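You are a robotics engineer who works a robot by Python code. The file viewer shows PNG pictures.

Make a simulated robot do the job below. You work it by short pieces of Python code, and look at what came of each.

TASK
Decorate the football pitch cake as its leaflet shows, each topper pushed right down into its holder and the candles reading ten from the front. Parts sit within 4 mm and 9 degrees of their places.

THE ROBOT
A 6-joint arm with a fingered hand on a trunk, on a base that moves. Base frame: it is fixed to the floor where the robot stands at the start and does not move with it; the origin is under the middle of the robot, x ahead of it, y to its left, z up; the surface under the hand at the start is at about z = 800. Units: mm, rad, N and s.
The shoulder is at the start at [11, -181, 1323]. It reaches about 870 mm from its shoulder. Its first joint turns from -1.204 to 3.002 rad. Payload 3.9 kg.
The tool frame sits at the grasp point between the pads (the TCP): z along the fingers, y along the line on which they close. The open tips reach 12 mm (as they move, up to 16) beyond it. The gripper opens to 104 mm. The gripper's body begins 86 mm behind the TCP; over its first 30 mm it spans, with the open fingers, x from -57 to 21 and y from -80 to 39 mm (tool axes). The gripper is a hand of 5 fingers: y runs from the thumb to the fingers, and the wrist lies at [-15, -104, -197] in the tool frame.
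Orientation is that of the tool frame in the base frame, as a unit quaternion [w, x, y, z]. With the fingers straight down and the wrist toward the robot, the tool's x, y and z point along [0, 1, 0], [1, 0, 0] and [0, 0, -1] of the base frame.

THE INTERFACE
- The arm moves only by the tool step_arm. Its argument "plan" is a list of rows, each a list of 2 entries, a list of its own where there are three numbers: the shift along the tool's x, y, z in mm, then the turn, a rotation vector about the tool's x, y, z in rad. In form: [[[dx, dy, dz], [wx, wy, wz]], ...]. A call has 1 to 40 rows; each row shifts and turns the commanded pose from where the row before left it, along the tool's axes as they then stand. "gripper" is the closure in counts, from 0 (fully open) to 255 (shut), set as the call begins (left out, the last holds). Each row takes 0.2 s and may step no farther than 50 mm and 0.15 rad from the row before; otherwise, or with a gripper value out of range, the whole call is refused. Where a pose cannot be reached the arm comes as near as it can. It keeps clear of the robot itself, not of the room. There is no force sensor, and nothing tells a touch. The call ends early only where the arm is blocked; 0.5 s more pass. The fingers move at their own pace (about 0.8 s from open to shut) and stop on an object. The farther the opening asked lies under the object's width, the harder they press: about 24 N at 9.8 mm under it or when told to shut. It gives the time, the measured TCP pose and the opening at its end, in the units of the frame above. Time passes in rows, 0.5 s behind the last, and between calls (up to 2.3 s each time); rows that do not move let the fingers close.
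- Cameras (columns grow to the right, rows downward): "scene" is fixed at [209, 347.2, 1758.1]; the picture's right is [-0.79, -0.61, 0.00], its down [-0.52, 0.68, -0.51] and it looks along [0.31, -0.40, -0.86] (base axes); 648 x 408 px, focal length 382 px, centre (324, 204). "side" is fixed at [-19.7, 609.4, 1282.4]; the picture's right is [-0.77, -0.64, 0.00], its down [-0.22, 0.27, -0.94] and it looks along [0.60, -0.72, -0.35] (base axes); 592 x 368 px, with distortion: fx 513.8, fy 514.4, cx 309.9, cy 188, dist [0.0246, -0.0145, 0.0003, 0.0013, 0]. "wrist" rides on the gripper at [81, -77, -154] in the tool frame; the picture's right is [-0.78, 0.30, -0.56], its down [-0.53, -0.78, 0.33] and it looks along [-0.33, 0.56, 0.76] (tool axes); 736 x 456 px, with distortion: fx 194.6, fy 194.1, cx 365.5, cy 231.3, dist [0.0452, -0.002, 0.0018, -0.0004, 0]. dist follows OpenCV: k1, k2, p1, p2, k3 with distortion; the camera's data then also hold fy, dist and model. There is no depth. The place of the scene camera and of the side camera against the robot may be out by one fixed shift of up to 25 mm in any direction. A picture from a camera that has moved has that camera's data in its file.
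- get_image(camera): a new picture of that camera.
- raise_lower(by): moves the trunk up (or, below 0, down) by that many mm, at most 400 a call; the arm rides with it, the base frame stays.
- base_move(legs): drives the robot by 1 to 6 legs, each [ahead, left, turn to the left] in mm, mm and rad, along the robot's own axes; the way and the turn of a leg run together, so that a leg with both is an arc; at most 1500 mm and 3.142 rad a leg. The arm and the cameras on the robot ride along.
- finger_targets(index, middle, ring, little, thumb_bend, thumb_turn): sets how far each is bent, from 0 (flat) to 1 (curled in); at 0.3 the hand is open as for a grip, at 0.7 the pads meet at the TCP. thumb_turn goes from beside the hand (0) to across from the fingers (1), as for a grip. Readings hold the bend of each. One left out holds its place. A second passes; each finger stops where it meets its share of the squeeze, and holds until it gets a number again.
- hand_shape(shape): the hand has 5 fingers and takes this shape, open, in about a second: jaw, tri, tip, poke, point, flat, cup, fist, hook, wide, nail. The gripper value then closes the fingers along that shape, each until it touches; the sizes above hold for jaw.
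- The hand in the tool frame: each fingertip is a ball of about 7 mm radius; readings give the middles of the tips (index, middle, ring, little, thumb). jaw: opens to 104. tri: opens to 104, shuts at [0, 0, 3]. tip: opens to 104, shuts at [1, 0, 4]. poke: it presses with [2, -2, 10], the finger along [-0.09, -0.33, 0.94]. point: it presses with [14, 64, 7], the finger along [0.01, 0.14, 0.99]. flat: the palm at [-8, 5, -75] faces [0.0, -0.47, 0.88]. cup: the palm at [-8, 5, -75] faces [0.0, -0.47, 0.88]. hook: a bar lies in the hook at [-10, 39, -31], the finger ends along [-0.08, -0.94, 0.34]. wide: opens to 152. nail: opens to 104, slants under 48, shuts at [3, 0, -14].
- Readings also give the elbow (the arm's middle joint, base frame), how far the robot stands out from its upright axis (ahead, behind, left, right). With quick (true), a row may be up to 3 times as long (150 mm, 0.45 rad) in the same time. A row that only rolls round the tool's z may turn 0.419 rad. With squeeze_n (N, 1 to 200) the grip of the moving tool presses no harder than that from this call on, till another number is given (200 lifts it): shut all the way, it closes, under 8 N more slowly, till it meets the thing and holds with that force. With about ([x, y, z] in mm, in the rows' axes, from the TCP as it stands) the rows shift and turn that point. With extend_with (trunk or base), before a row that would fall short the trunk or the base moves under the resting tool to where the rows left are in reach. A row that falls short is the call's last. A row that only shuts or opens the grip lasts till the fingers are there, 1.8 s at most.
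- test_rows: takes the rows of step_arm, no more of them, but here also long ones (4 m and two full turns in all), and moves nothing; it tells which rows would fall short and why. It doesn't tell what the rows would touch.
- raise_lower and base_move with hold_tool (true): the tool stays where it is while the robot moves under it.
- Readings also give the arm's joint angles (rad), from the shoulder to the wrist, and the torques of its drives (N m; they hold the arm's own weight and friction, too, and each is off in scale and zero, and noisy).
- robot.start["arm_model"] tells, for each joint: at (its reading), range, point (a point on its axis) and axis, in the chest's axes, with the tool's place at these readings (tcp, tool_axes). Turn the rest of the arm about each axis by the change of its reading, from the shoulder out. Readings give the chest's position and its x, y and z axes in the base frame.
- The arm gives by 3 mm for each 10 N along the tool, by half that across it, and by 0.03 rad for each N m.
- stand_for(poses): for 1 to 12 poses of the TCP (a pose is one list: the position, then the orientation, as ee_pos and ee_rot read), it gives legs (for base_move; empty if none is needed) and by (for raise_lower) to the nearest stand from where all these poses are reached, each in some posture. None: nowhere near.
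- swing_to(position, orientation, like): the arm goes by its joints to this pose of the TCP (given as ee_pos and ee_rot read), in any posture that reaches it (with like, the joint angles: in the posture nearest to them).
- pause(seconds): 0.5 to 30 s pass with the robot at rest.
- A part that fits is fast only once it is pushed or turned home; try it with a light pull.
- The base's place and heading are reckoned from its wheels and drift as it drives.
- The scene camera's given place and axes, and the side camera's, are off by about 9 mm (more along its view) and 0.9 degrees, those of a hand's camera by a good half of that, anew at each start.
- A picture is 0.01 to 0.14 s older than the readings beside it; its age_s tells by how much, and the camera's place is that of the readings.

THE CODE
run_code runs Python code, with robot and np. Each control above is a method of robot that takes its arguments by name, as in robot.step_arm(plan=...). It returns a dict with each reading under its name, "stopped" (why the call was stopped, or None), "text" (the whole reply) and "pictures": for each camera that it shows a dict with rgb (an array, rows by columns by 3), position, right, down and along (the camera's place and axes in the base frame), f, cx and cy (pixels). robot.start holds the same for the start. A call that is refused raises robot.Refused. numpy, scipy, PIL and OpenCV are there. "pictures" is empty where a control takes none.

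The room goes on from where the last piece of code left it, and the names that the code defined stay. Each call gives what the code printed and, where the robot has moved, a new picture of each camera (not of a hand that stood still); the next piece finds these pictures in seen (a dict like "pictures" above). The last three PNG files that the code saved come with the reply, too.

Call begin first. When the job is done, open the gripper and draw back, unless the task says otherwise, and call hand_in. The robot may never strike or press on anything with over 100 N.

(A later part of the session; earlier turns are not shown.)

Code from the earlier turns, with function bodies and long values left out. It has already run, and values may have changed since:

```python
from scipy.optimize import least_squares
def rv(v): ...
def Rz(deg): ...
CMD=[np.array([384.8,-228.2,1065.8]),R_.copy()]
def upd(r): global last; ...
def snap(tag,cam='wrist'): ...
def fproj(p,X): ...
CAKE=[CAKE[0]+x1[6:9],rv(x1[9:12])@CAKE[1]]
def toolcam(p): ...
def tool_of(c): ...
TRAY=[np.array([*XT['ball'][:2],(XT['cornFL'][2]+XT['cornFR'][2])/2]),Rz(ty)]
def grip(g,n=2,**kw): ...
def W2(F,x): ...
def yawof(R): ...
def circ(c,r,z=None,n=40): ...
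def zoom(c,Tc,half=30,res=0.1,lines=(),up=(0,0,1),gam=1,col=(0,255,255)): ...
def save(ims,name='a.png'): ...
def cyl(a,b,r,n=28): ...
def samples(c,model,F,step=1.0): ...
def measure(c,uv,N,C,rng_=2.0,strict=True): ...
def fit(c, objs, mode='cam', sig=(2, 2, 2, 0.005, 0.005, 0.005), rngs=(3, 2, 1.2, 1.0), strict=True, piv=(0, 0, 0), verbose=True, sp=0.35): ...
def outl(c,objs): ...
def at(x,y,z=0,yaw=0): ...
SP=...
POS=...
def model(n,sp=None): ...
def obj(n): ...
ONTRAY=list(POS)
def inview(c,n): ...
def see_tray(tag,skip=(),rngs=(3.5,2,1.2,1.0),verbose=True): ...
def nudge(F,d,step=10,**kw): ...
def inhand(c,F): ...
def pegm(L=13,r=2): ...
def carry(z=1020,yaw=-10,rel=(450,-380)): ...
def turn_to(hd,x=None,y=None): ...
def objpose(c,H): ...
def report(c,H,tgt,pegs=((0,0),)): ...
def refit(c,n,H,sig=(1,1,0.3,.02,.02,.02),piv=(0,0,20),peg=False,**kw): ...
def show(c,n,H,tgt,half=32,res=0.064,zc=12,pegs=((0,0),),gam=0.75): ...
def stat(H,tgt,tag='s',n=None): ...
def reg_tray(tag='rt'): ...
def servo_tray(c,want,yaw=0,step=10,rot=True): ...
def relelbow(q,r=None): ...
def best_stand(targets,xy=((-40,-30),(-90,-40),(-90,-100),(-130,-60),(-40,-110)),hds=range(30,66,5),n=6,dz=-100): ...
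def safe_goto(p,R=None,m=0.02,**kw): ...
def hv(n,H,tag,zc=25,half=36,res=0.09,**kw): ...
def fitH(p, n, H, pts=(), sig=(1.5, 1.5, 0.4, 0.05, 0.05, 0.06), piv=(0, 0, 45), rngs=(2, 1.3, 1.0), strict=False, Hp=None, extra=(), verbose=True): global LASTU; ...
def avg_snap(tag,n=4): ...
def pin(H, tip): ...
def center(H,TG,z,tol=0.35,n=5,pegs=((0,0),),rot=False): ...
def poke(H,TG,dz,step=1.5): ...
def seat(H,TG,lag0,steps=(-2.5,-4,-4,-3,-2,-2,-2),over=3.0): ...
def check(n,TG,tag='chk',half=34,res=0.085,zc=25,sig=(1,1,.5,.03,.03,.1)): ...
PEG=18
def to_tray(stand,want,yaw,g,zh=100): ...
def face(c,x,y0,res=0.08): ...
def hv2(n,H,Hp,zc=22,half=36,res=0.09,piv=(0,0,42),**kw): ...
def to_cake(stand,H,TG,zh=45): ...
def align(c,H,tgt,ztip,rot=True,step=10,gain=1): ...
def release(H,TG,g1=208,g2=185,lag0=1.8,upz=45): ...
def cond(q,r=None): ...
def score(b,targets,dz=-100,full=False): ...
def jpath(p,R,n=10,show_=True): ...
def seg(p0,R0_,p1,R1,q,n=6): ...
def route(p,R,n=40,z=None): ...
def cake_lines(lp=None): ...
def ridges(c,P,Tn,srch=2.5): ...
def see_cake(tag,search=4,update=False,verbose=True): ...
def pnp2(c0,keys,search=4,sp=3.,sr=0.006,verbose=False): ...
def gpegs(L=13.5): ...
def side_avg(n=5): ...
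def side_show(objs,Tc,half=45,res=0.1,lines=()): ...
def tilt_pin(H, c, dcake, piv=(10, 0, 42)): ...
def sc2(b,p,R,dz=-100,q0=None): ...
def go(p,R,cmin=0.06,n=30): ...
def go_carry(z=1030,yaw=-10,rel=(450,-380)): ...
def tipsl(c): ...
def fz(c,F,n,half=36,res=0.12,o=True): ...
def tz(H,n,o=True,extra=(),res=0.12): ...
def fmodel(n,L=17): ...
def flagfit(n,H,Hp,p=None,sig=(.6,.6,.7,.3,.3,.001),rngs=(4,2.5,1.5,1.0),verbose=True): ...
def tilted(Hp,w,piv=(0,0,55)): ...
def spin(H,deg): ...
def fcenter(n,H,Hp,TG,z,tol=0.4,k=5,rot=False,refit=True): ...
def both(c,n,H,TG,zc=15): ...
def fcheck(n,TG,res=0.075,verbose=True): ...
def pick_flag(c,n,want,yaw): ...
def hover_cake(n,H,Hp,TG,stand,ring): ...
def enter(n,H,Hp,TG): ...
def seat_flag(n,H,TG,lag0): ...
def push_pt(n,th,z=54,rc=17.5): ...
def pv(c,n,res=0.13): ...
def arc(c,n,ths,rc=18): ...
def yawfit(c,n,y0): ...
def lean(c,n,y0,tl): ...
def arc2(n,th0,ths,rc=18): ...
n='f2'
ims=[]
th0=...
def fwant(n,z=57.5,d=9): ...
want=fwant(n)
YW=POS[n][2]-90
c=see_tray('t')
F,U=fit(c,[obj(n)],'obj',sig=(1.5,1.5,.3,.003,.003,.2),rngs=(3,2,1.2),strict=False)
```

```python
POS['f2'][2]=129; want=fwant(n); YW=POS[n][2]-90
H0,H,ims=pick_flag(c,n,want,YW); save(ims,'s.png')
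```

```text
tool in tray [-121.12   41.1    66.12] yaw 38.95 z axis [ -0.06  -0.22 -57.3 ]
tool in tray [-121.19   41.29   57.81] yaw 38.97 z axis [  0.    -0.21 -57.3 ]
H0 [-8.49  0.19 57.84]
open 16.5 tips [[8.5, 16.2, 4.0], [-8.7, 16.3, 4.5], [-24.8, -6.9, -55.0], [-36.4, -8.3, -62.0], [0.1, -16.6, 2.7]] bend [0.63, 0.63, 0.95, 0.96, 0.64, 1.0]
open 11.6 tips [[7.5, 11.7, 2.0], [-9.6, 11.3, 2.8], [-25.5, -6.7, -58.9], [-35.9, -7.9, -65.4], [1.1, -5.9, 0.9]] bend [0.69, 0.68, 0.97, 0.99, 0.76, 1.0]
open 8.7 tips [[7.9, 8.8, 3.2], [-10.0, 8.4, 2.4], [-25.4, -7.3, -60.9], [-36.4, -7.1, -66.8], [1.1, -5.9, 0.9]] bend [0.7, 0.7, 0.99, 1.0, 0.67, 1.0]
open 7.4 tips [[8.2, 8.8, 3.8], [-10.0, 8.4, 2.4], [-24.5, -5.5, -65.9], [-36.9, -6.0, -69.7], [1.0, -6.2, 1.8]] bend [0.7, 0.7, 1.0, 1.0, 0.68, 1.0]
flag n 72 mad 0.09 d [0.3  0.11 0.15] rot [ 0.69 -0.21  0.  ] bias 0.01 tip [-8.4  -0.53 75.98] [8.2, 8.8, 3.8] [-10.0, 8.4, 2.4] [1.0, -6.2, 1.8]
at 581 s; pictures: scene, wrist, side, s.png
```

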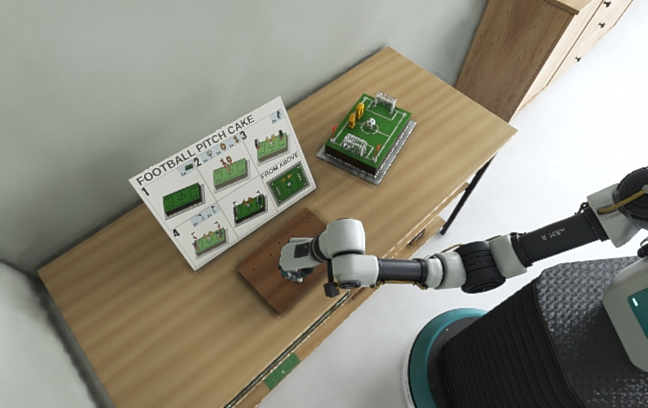

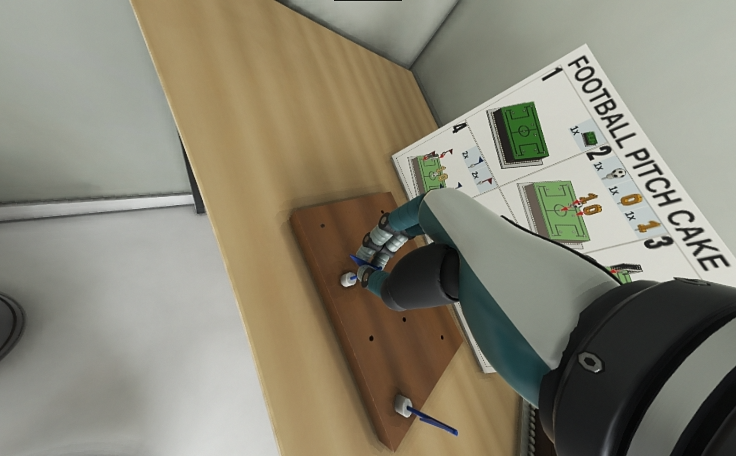

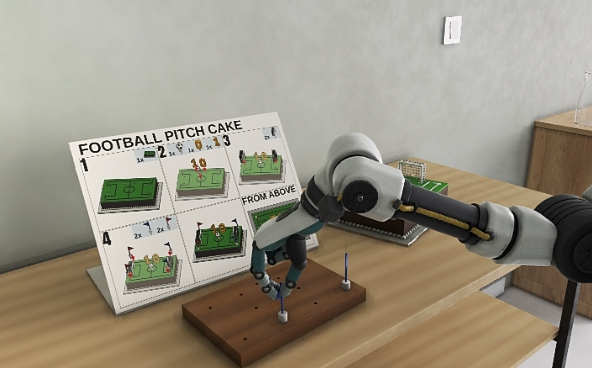

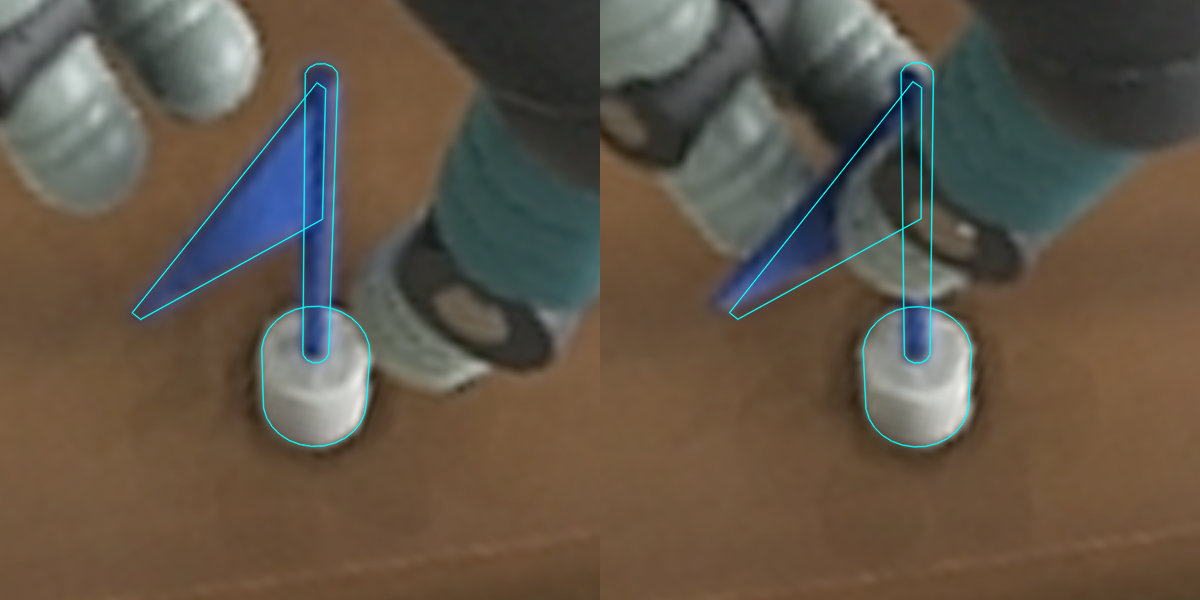

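```python
def fmodel(n,L=17):
    col='r' if n in('f1','f3') else 'b'; cr,ch,Hh,pr=SP['flag'][:4]; zt=40 if col=='r' else 24
    return [(cyl([0,0,0],[0,0,ch],cr),'w'),(cyl([0,0,ch],[0,0,zt],pr,12),col),(cyl([0,0,0],[0,0,-L],2,12),'w'),(cyl([0,0,zt-2],[0,0,60],2.5,12),None)]
Hp=spin([H0[0]+[0,0.7,0],H0[1]],-4); H=spin(H,-4)
nudge(TRAY,[0,0,8],step=2.5,quiet=True); H=flagfit(n,H,Hp); ims=[tz(H,n)]
nudge(TRAY,[0,0,16],step=3,quiet=True); nudge(TRAY,[0,0,12],step=5,quiet=True)
H=flagfit(n,tilted(Hp,[3,0,0]),Hp,rngs=(6,4,2.5,1.5,1)); ims.append(tz(H,n,extra=pegm(17))); ims.append(tz(H,n,o=False))
save(ims,'s.png')
```

```text
flag n 67 mad 0.11 d [ 0.15 -0.14  0.22] rot [1.39 0.58 0.  ] bias 0.00 tip [-7.54 -0.98 76.03] [7.7, 8.7, 3.1] [-7.9, 7.9, 2.9] [-0.2, -6.3, 1.7]
flag n 85 mad 0.10 d [ 0.6  -0.41  0.51] rot [ 3.49  1.13 -0.  ] bias 0.08 tip [-6.4  -3.92 76.21] [7.7, 8.7, 3.1] [-7.9, 7.9, 2.9] [-0.2, -6.3, 1.7]
at 585 s; pictures: scene, wrist, side, s.png
```

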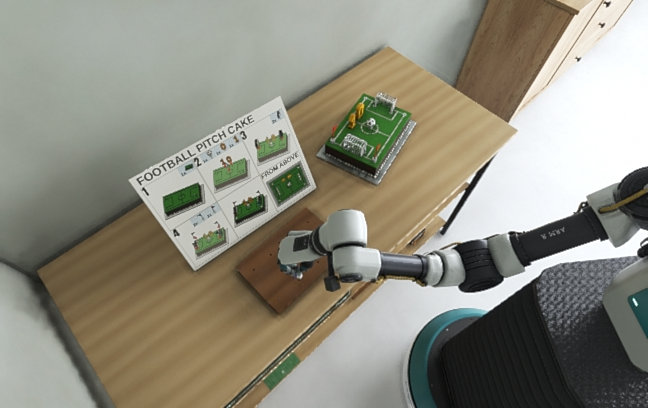

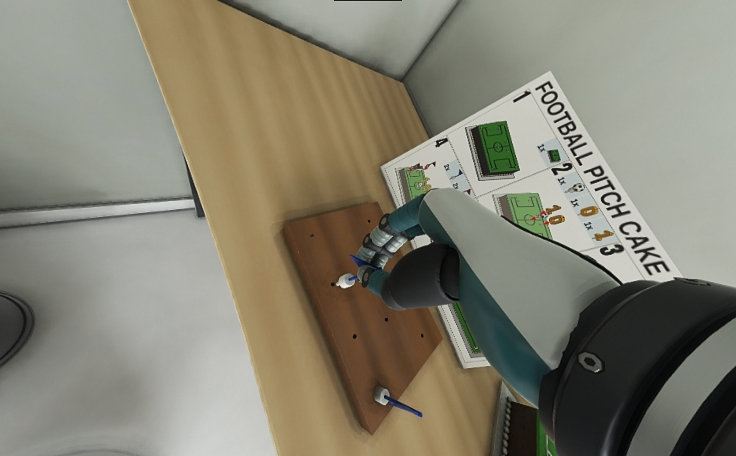

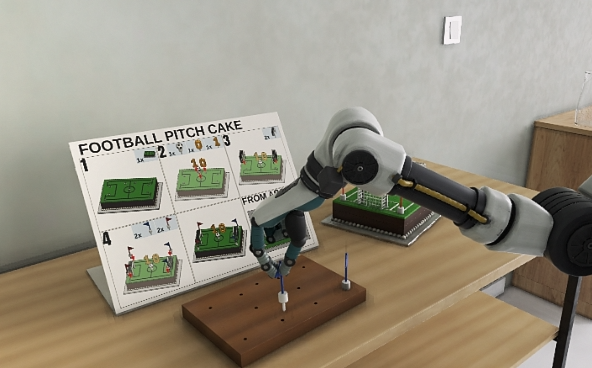

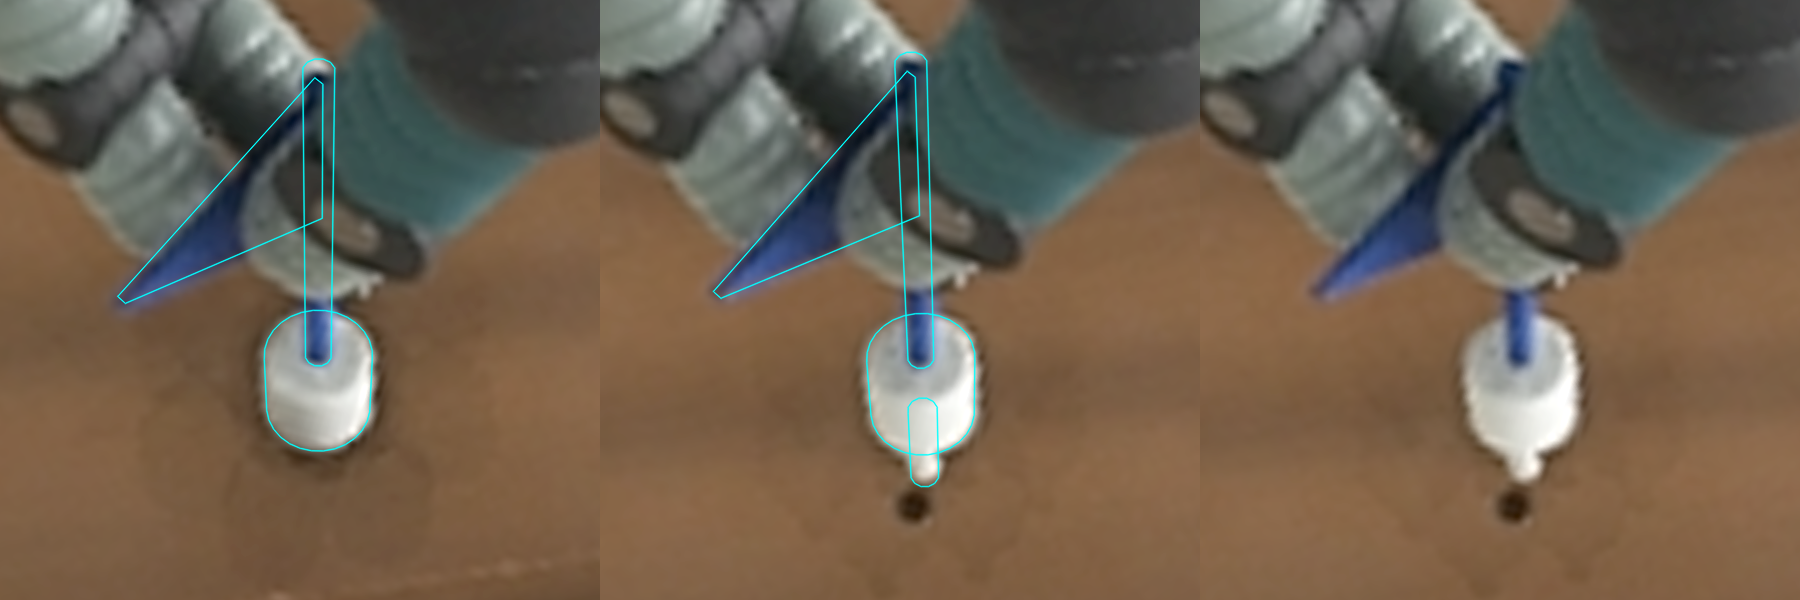

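```python
ONTRAY.remove(n); TG=at(72,-112,0,90)
safe_goto([CMD[0][0],CMD[0][1],1030],step=15); H=flagfit(n,H,Hp)
go_carry(); r=turn_to(8); assert not r['stopped']
Rt=CAKE[1]@TG[1]@H[1].T; pt=W2(CAKE,TG[0])-Rt@H[0]; print(score((-50,-150,8),[(pt,Rt),(pt+[0,0,110],Rt)],full=True))
c,H=hover_cake(n,H,Hp,TG,(-50,-150,8),'BR')
```

```text
at [ 446.2  136.3 1030.8] err [ 0.33 -1.11  0.8 ] rot [-0.07 -0.2  -0.32] open 5.3 q [ 0.99 -0.04  1.33 -0.16 -1.65  0.16] 
flag n 88 mad 0.09 d [ 0.73 -0.25  0.42] rot [ 7.54 -0.4   0.  ] bias 0.12 tip [-8.22 -8.9  75.65] [7.7, 8.7, 3.1] [-7.9, 7.9, 2.9] [1.1, -5.5, 0.8]
direct [  0.07   0.07 241.88]
at [ 385.8 -113.2 1029.5] err [ 0.61  0.04 -0.5 ] rot [-0.11 -0.2   0.04] open 4.2 q [ 0.28  1.03  2.25  0.81 -1.62  0.71] 
base [-207.2 -127.1] 8.250592249883853 tcp [ 293.9 -445.5 1027.9] cmd diff [ 1.28 -6.83 -2.1 ] [-0.17 -0.32 -0.52]
(0.57, 0.57, 410, 1021, 0.319)
base [ -47.5 -155.6] 8.078704911344607 tcp [ 451.4 -468.5 1029.3] cmd diff [-1.24  7.    1.4 ] [0.17 0.16 0.33]
flag n 67 mad 0.15 d [-0.3  -0.19 -0.25] rot [ 7.56  2.06 -0.  ] bias 0.12 tip [-6.12 -8.87 74.92] [9.2, 8.6, 2.7] [-8.6, 8.2, 3.3] [0.0, -4.4, 2.6]
direct [  0.31   0.13 286.63]
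at [ 649.  -491.2 1029.9] err [-0.88  0.66 -0.1 ] rot [-0.25 -0.13  0.18] open 4.7 q [ 0.91  0.48  1.37  0.46 -1.47 -0.14] 
at [ 649.9 -491.8  996. ] err [ 0.02  0.06 -1.05] rot [-0.25 -0.13  0.18] open 4.7 q [ 0.85  0.48  1.36  0.47 -1.4  -0.14] 
pnp2 [] 220 mad 0.08 shift [3.37 3.07 1.02]
cake [ 567.26 -399.17  855.89] 5.021838950983562
tool in cake [ 75.1  -98.17 140.06] yaw 4.64 z axis [  7.32  -1.75 -56.8 ]
flag n 82 mad 0.10 d [ 0.18 -0.92  0.64] rot [ 6.51 -0.38 -0.  ] bias -0.04 tip [-8.74 -8.26 76.03] [7.9, 7.3, 2.1] [-9.2, 7.1, 2.7] [0.9, -4.3, 2.9]
  base [ 4.99  2.91 82.  ] tips [array([ 5.3 ,  2.13, 64.02])] rot [-2.47 -0.99  0.37]
at 598 s; pictures: scene, wrist, side, s.png
```

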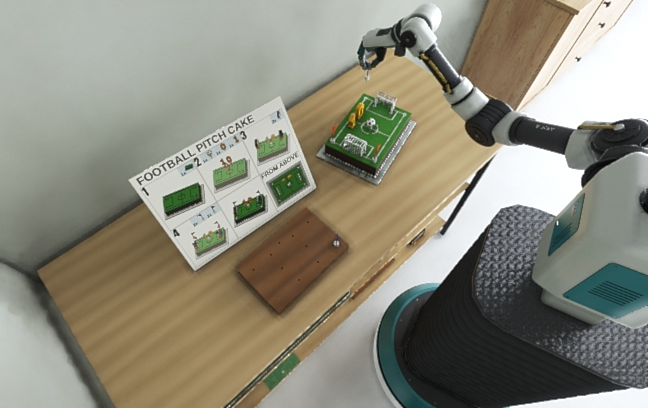

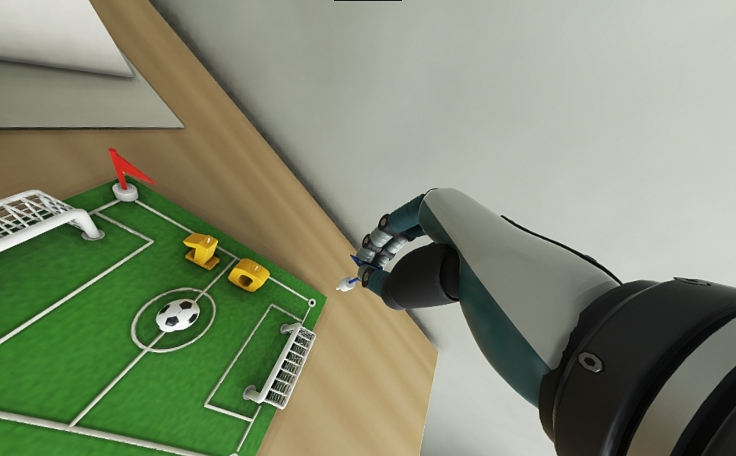

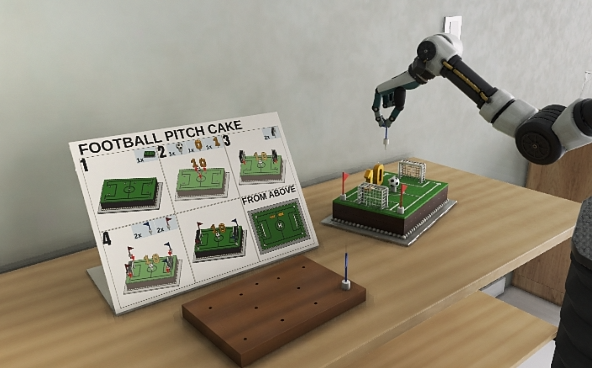

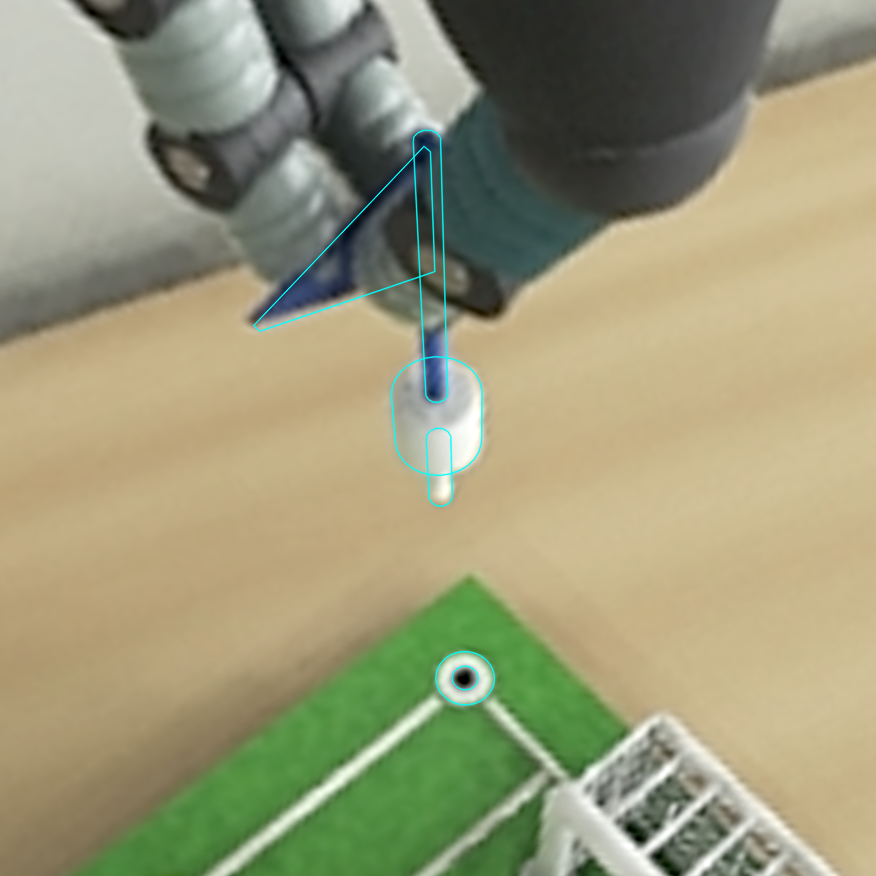

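```python
Hp=spin(Hp,-1.5); H=spin(H,-1.5)
c,H=fcenter(n,H,Hp,TG,30,rot=True,tol=0.9)
c,H=fcenter(n,H,Hp,TG,17,rot=True,tol=0.7); flagfit(n,H,Hp)
both(c,n,H,TG,zc=0)
```

```text
err [-0.71  0.07 29.83] tip in hand [-8.8  -8.19 76.06]
   err [-0.21  0.04 29.72] tip in hand [-8.49 -8.31 75.98]
   err [ 0.4   0.17 30.47] tip in hand [-6.46 -7.05 76.22]
  base [ 0.23 -0.52 48.44] tips [array([ 0.5 ,  0.12, 30.45])] rot [ 2.03 -0.84 -0.03]
   err [-0.52 -0.3  17.22] tip in hand [-6.48 -6.99 76.2 ]
   err [-0.54 -0.22 16.09] tip in hand [-6.16 -7.76 75.4 ]
   err [-0.08  0.16 16.88] tip in hand [-6.45 -7.46 75.75]
  base [ 0.3   0.22 34.62] tips [array([ 0.15,  0.12, 16.62])] rot [-0.3   0.48 -0.08]
flag n 82 mad 0.14 d [ 0.43 -0.52  0.66] rot [6.01 1.11 0.  ] bias -0.05 tip [-6.6  -7.23 76.09] [7.9, 7.3, 2.1] [-7.4, 7.2, 3.2] [-0.8, -5.4, 1.6]
at 602 s; pictures: scene, wrist, side, s.png, s2.png
```

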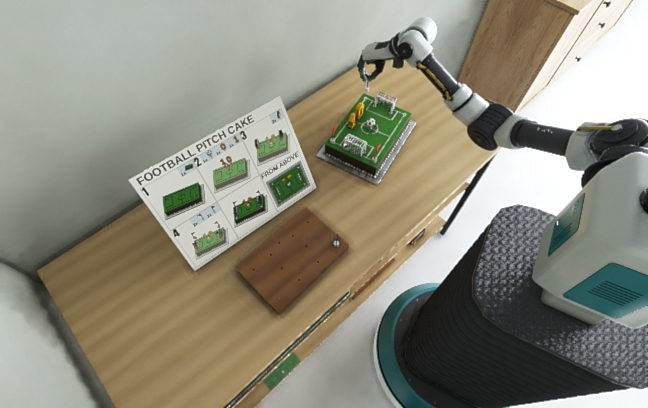

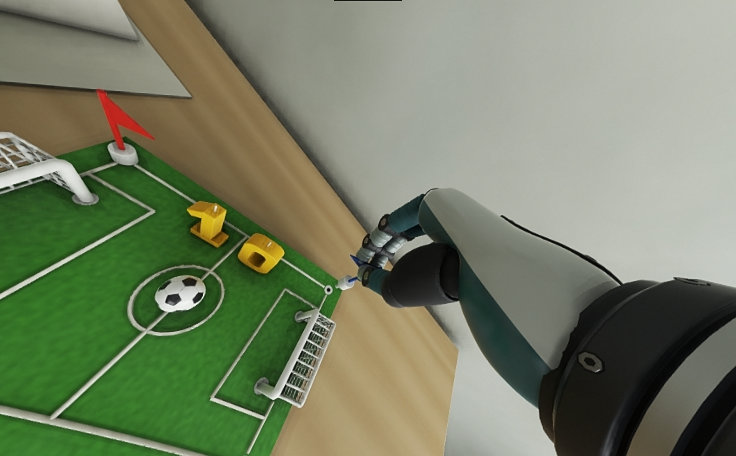

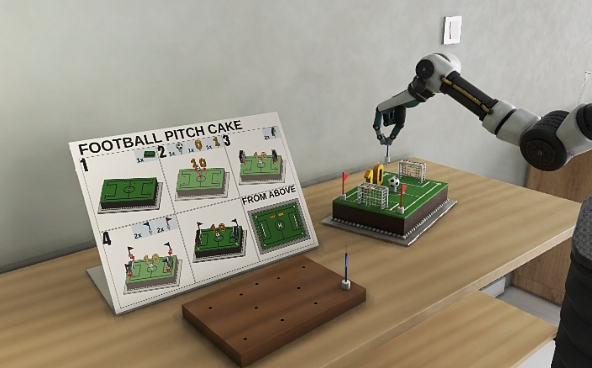

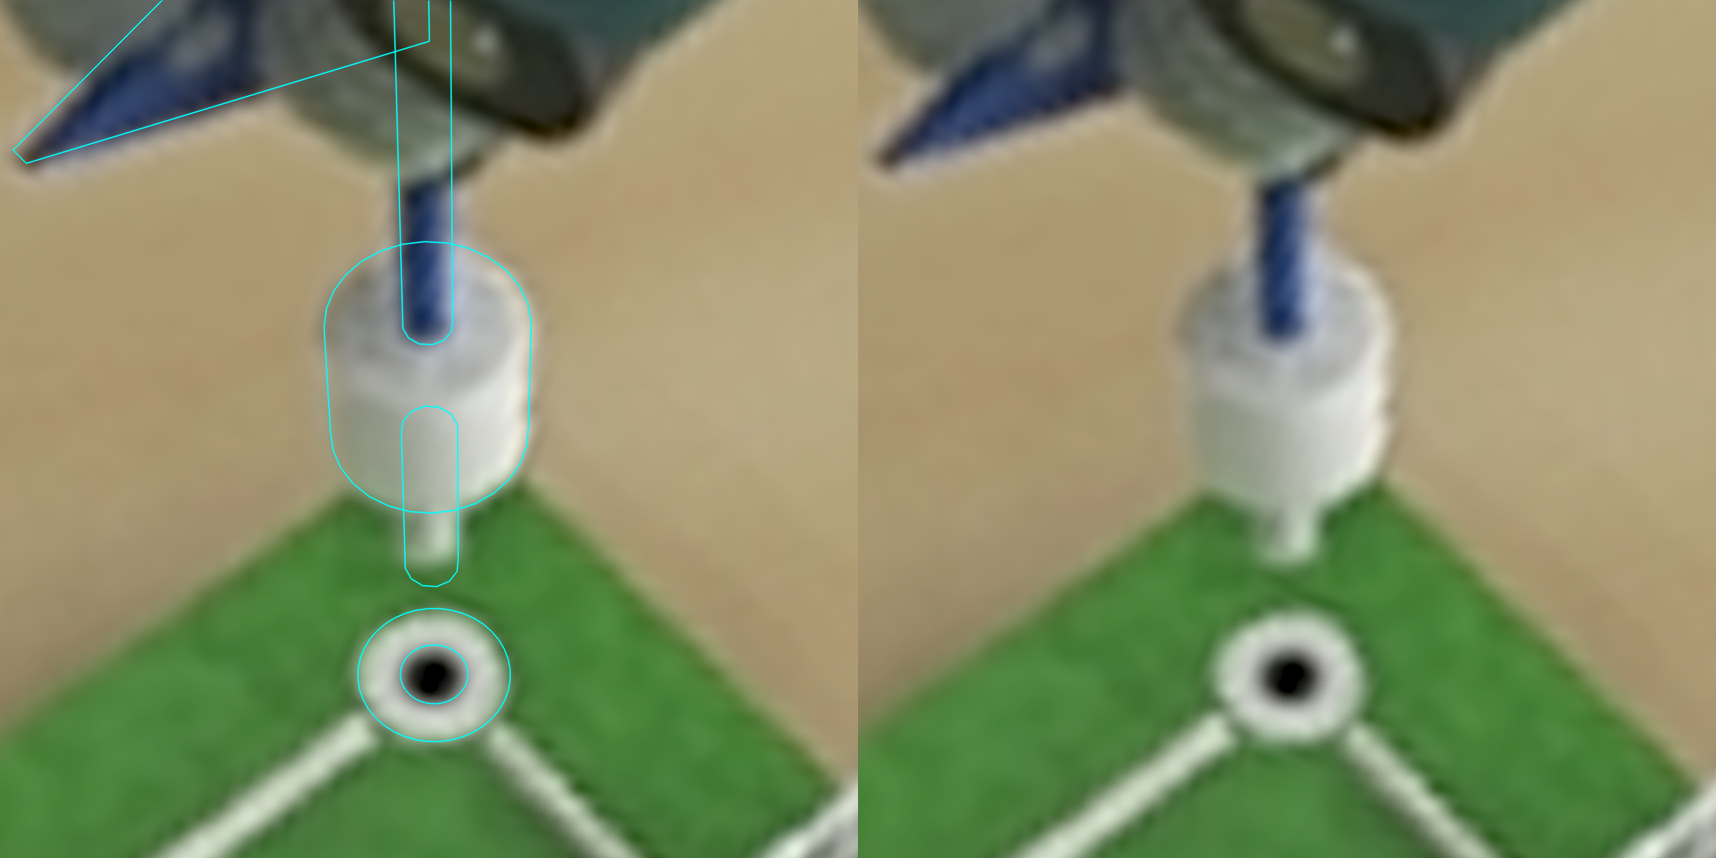

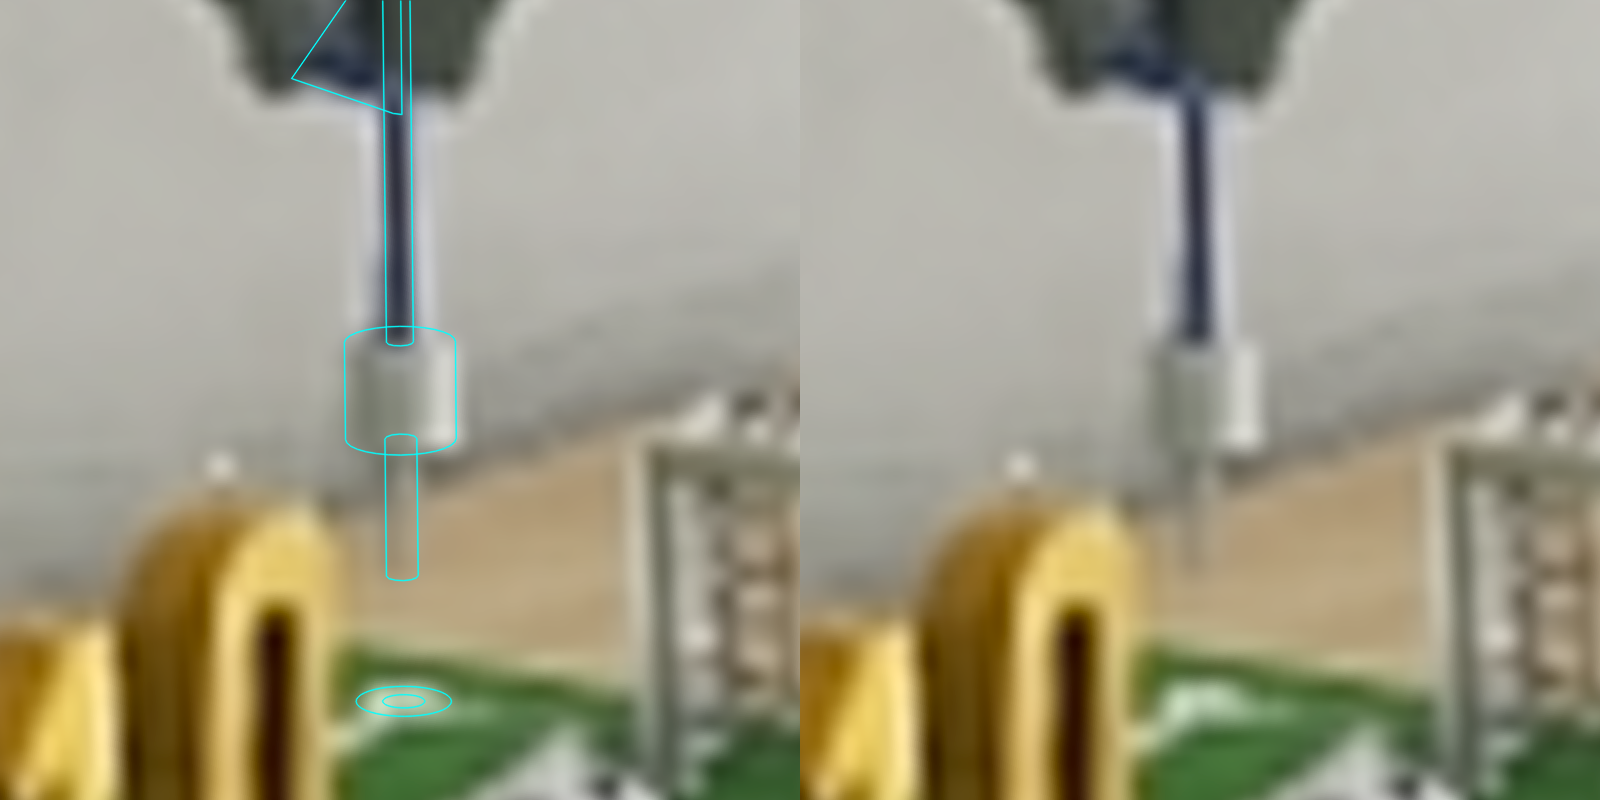

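```python
def flagfit2(n,H,Hp,p):
    # collar only (upper part + sides), for use close above the white ring
    c=toolcam(p); m=[fmodel(n)[0],fmodel(n)[1],fmodel(n)[3]]; piv=np.array([0,0,55.]); P0=W2(H,piv); x=np.zeros(2)
    def st(x): R=rv([x[0],x[1],0])@H[1]; return [P0-R@piv,R]
    for r_ in (2.5,1.5,1):
        F=st(x); P,N,C=samples(c,m,F,step=0.5); k=P[:,2]>2; P,N,C=P[k],N[k],C[k]; uv=fproj(c,P@F[1].T+F[0]); d=measure(c,uv,N,C,r_,False); k=np.isfinite(d); P,N,U=P[k],N[k],uv[k]+d[k,None]*N[k]
        s=least_squares(lambda x:np.r_[((fproj(c,P@st(x)[1].T+st(x)[0])-U)*N).sum(1)/0.4,x/0.05],x,loss='cauchy',x_scale=0.01); x=s.x
    return st(x)
H=flagfit(n,H,Hp); Hb=flagfit2(n,H,Hp,snap('hv')); bias=W2(Hb,[0,0,-PEG])-W2(H,[0,0,-PEG]); print('bias',bias)
def enter2(n,H,Hp,TG,bias):
    for it in range(3):
        c,H=fcenter(n,H,Hp,TG,3.0,refit=False,tol=0.45,k=3)
        H2=flagfit2(n,H,Hp,snap('hv')); d=W2(H2,[0,0,-PEG])-W2(H,[0,0,-PEG])-bias; print('moved in hand',d)
        if np.hypot(*d[:2])<0.7: break
        P0=W2(H,[0,0,55]); r=W2(H,[0,0,-PEG])-P0; dR=rv(np.cross(r,d)/(r@r)); H=[P0+dR@(H[0]-P0),dR@H[1]]
    ims=[show(c,n,H,TG,half=24,res=0.08,zc=5)]
    lag0=tool_of(c)[0][2]-(CMD[0][2]-CAKE[0][2]); print(lag0)
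    c,lag=poke(H,TG,-4.2); ims.append(show(c,n,H,TG,half=24,res=0.08,zc=5))
    if lag-lag0<1.5: c,lag=poke(H,TG,-2.4)
    ims.append(show(c,n,H,TG,half=24,res=0.08,zc=5)); save(ims,'s.png')
    F=objpose(c,H); save([side_show([(model(n)+pegm(18),F)],W2(F,[0,0,20]),half=55,res=0.14,lines=[circ(TG[0],r) for r in(2.65,6)])],'s2.png'); return c,lag0,H
c,lag0,H=enter2(n,H,Hp,TG,bias)
```

```text
flag n 81 mad 0.13 d [ 0.35 -0.48  0.6 ] rot [6.07 1.24 0.  ] bias -0.04 tip [-6.5  -7.27 76.03] [7.9, 7.3, 2.1] [-7.4, 7.2, 3.2] [-0.8, -5.4, 1.6]
bias [ 0.16 -0.25 -0.03]
   err [ 0.39 -0.24  2.78] tip in hand [-6.5  -7.27 76.03]
   err [0.52 0.43 3.64] tip in hand [-6.5  -7.27 76.03]
   err [0.57 0.46 3.72] tip in hand [-6.5  -7.27 76.03]
  base [ 0.72  0.57 21.72] tips [array([0.57, 0.46, 3.72])] rot [-0.34  0.5  -0.07]
moved in hand [-0.03  0.02  0.  ]
0.3505745750319136
tip [-0.07  0.19 -0.86] lag -0.0 tq [22.34  6.52  1.04] 2.6
tip [ 0.69  0.03 -1.45] lag 1.8 tq [20.8   5.63  0.81] 2.7
at 605 s; pictures: scene, wrist, side, s.png, s2.png
```

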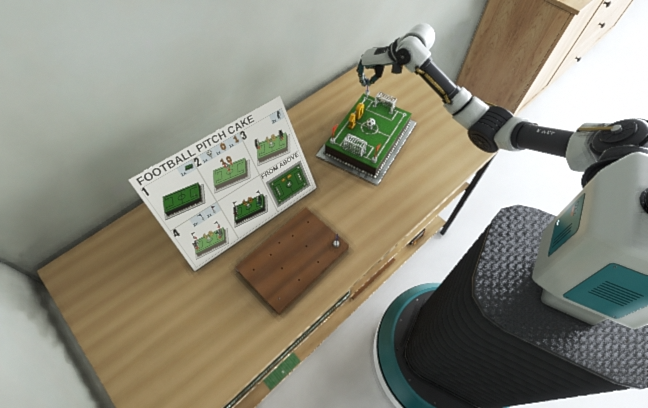

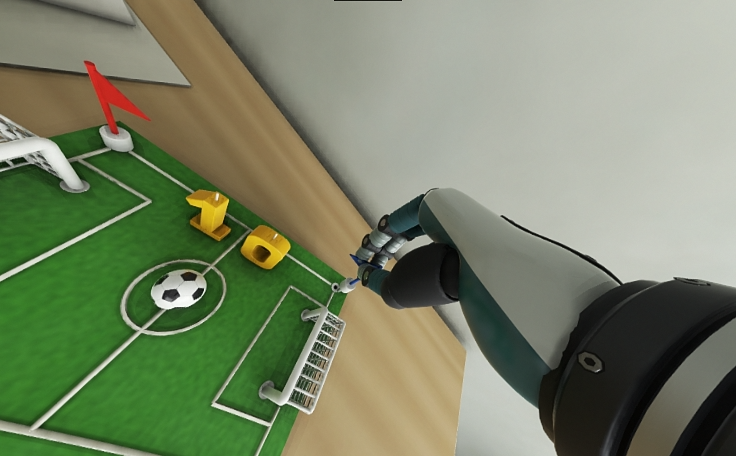

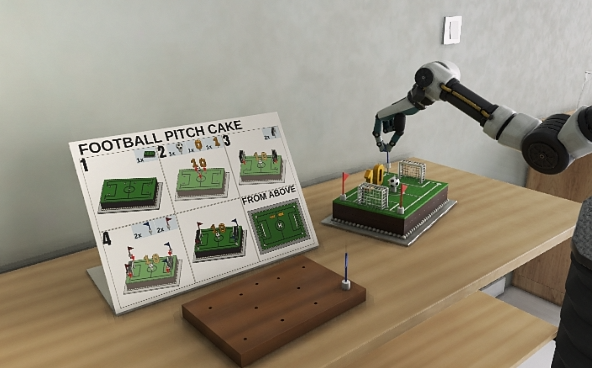

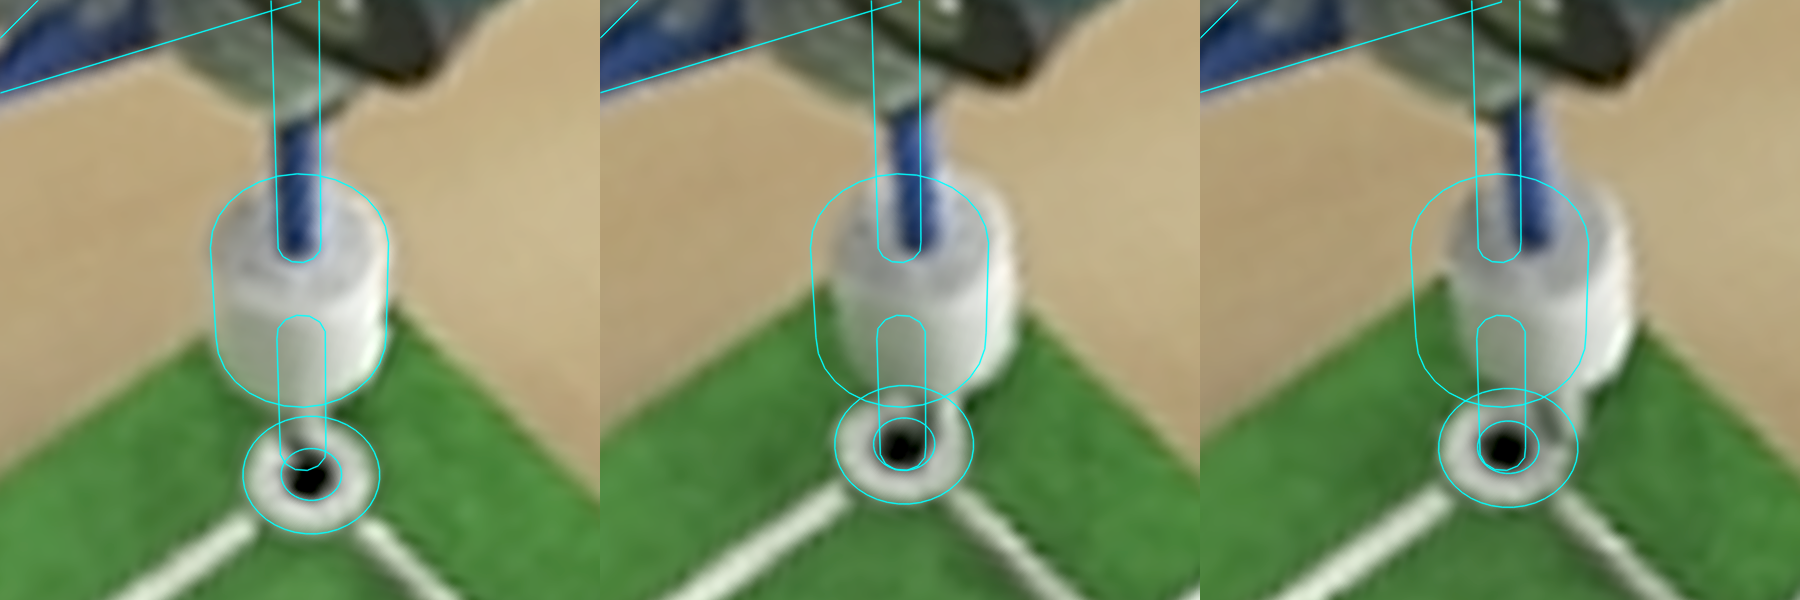

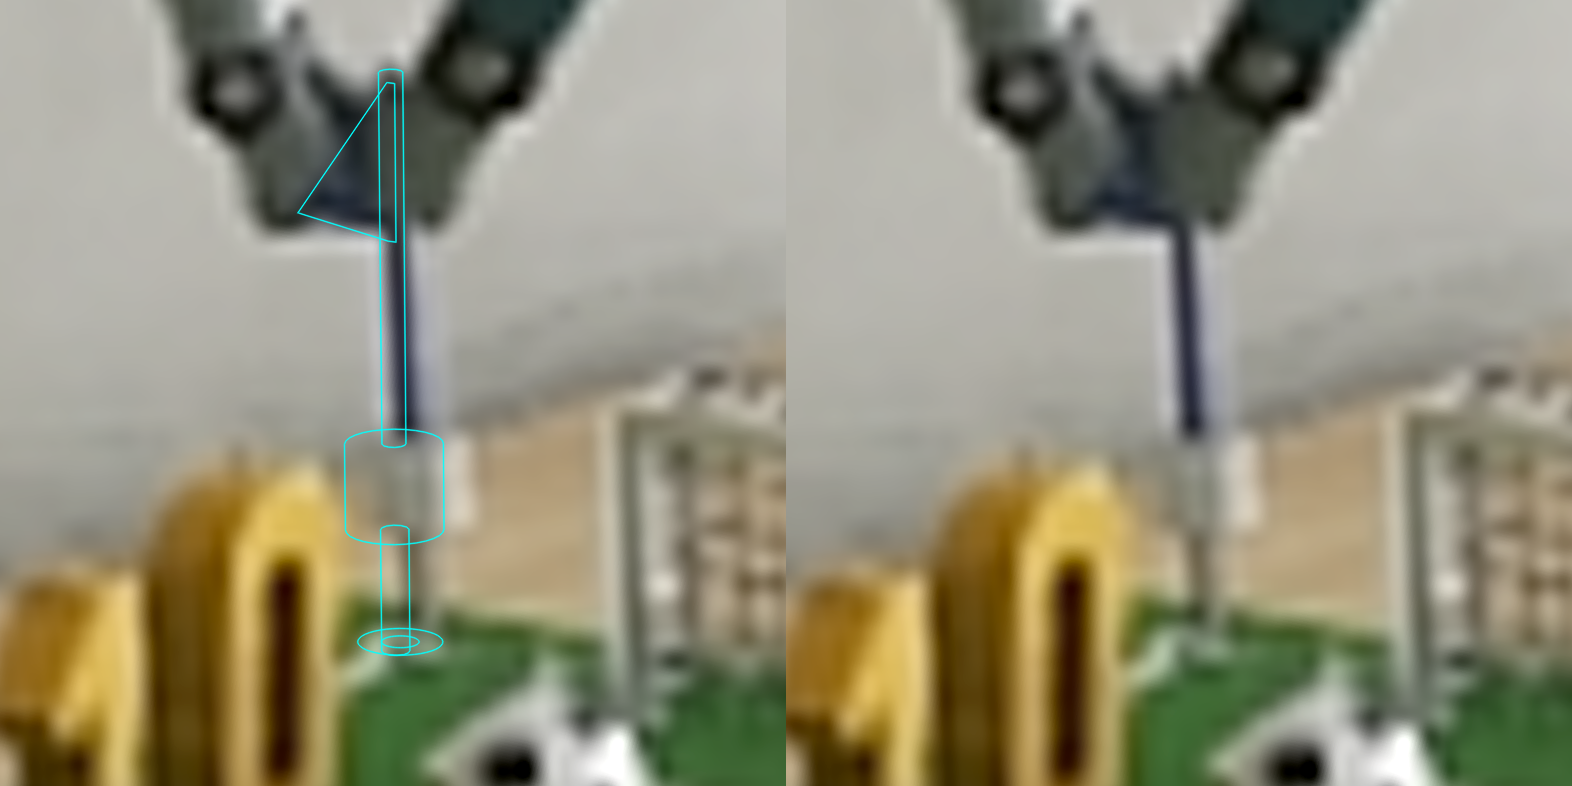

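```python
nudge(CAKE,[0,0,5],step=2.5,quiet=True); nudge(CAKE,[0,0,16],step=5,quiet=True)
H=flagfit(n,H,Hp,rngs=(5,3,2,1.2,1)); ims=[tz(H,n,extra=pegm(17))]
for i in range(6):
    nudge(CAKE,[0,0,2 if i%2==0 else -2],quiet=True); H=flagfit(n,H,Hp)
ims.append(tz(H,n,extra=pegm(17))); save(ims,'s.png')
```

```text
flag n 78 mad 0.08 d [-0.03 -0.68  0.39] rot [7.66 1.51 0.  ] bias -0.01 tip [-6.55 -9.49 75.57] [7.2, 9.5, 2.7] [-7.4, 7.2, 3.2] [1.0, -4.7, 2.0]
flag n 79 mad 0.08 d [ 0.06 -0.64  0.42] rot [ 7.68  1.32 -0.  ] bias -0.03 tip [-6.7  -9.46 75.6 ] [7.2, 9.5, 2.7] [-7.4, 7.2, 3.2] [1.0, -4.7, 2.0]
flag n 77 mad 0.08 d [ 0.04 -0.62  0.38] rot [7.72 1.41 0.  ] bias -0.01 tip [-6.6  -9.49 75.55] [7.2, 9.5, 2.7] [-7.4, 7.2, 3.2] [1.0, -4.7, 2.0]
flag n 78 mad 0.09 d [ 0.04 -0.62  0.39] rot [ 7.72  1.38 -0.  ] bias -0.02 tip [-6.65 -9.5  75.57] [7.2, 9.5, 2.7] [-7.4, 7.2, 3.2] [1.0, -4.7, 2.0]
flag n 82 mad 0.09 d [ 0.22 -0.72  0.52] rot [ 8.07 -2.07  0.  ] bias -0.01 tip [-10.84 -10.04  75.61] [9.3, 8.5, 3.8] [-7.4, 7.2, 3.2] [0.1, -4.9, 2.4]
flag n 81 mad 0.11 d [ 0.04 -0.83  0.55] rot [ 7.95 -2.05  0.  ] bias -0.02 tip [-11.    -9.99  75.67] [9.3, 8.5, 3.8] [-7.4, 7.2, 3.2] [0.1, -4.9, 2.4]
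flag n 81 mad 0.13 d [ 0.13 -0.84  0.61] rot [ 7.92 -2.15 -0.  ] bias -0.01 tip [-11.03  -9.98  75.73] [9.3, 8.5, 3.8] [-7.4, 7.2, 3.2] [0.1, -4.9, 2.4]
at 611 s; pictures: scene, wrist, side, s.png
```

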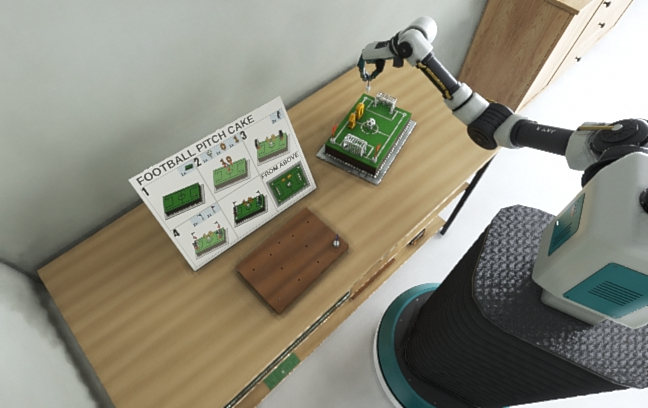

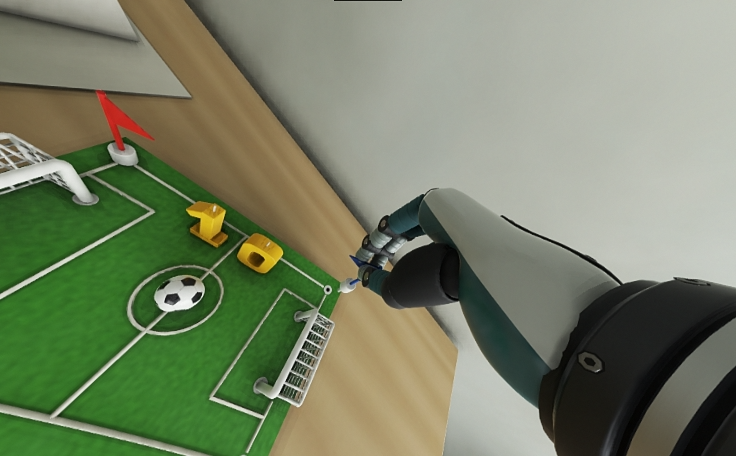

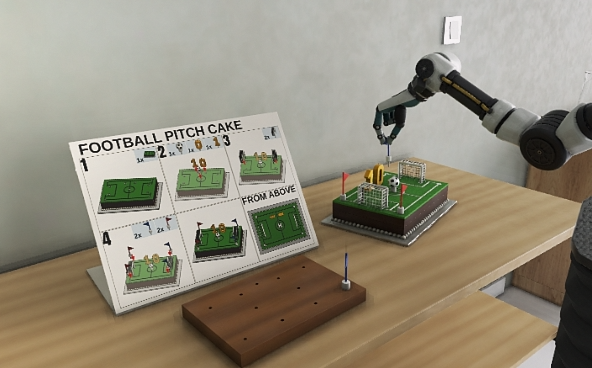

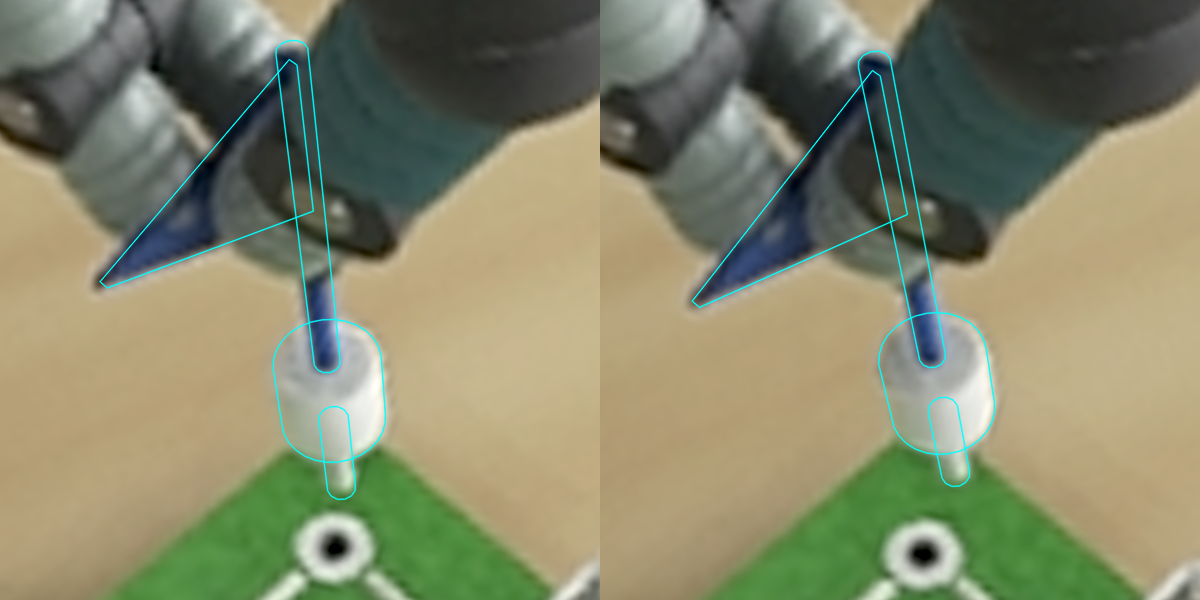

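```python
def flagfit2(n,H,p,rngs=(5,3,2,1.2,1)):
    c=toolcam(p); m=[fmodel(n)[0],fmodel(n)[1],fmodel(n)[3]]; piv=np.array([0,0,55.]); P0=W2(H,piv); x=np.zeros(2)
    def st(x): R=rv([x[0],x[1],0])@H[1]; return [P0-R@piv,R]
    for r_ in rngs:
        F=st(x); P,N,C=samples(c,m,F,step=0.5); k=P[:,2]>2; P,N,C=P[k],N[k],C[k]; uv=fproj(c,P@F[1].T+F[0]); d=measure(c,uv,N,C,r_,False); k=np.isfinite(d); P,N,U=P[k],N[k],uv[k]+d[k,None]*N[k]
        s=least_squares(lambda x:np.r_[((fproj(c,P@st(x)[1].T+st(x)[0])-U)*N).sum(1)/0.4,x/0.1],x,loss='cauchy',x_scale=0.01); x=s.x
    return st(x),len(U)
def look(n,H,TG):
    c=see_cake('cc',verbose=False); H,k=flagfit2(n,H,snap('hv')); e=W2(objpose(c,H),[0,0,-PEG])-TG[0]
    lag=tool_of(c)[0][2]-(CMD[0][2]-CAKE[0][2]); return c,H,e,lag,k
def enter3(n,H,TG,tries=3):
    ims=[]
    for t in range(tries):
        for i in range(9):
            c,H,e,lag0,k=look(n,H,TG); print('  hover',e,k)
            if np.hypot(*e[:2])<0.65 and 1.5<e[2]<4.6: break
            d=np.array([0,0,3.2])-e; nudge(CAKE,d*(1 if np.linalg.norm(d)>2 else 0.7),step=8,quiet=True)
        else: continue
        ims.append(show(c,n,H,TG,half=24,res=0.11,zc=5))
        nudge(CAKE,[0,0,-e[2]-2.2],step=3,quiet=True,contact=True)
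        c,H2,e2,lag,k=look(n,H,TG); print('down',e2,'lag %.1f'%(lag-lag0),k); ims.append(show(c,n,H2,TG,half=24,res=0.11,zc=5))
        if np.hypot(*e2[:2])<1.3 and lag-lag0<1.2: save(ims[-4:],'s.png'); return c,H2,lag0,True
        nudge(CAKE,[0,0,6],step=3,quiet=True); H=H2
    save(ims[-4:],'s.png'); return c,H,lag0,False
c=see_cake('cc',verbose=False); H=flagfit(n,H,Hp,rngs=(5,3,2,1)); align(c,H,TG,12,rot=True)
H=flagfit(n,H,Hp,rngs=(5,3,2,1))
c,H,lag0,ok=enter3(n,H,TG); print(ok)
```

```text
flag n 79 mad 0.13 d [ 0.02 -0.81  0.54] rot [ 7.98 -1.98 -0.  ] bias -0.01 tip [-10.93 -10.02  75.66] [9.3, 8.5, 3.8] [-7.4, 7.2, 3.2] [0.1, -4.9, 2.4]
flag n 81 mad 0.10 d [-0.08 -0.39  0.24] rot [ 8.68 -1.7  -0.  ] bias -0.03 tip [-10.68 -10.48  75.24] [9.3, 8.5, 3.8] [-7.4, 7.2, 3.2] [0.1, -4.9, 2.4]
  hover [-0.53  1.15 12.21] 52
  hover [-0.73  0.18  2.97] 51
  hover [-0.07 -0.18  4.17] 50
down [-0.26  0.4  -3.25] lag -1.1 51
True
at 615 s; pictures: scene, wrist, side, s.png
```

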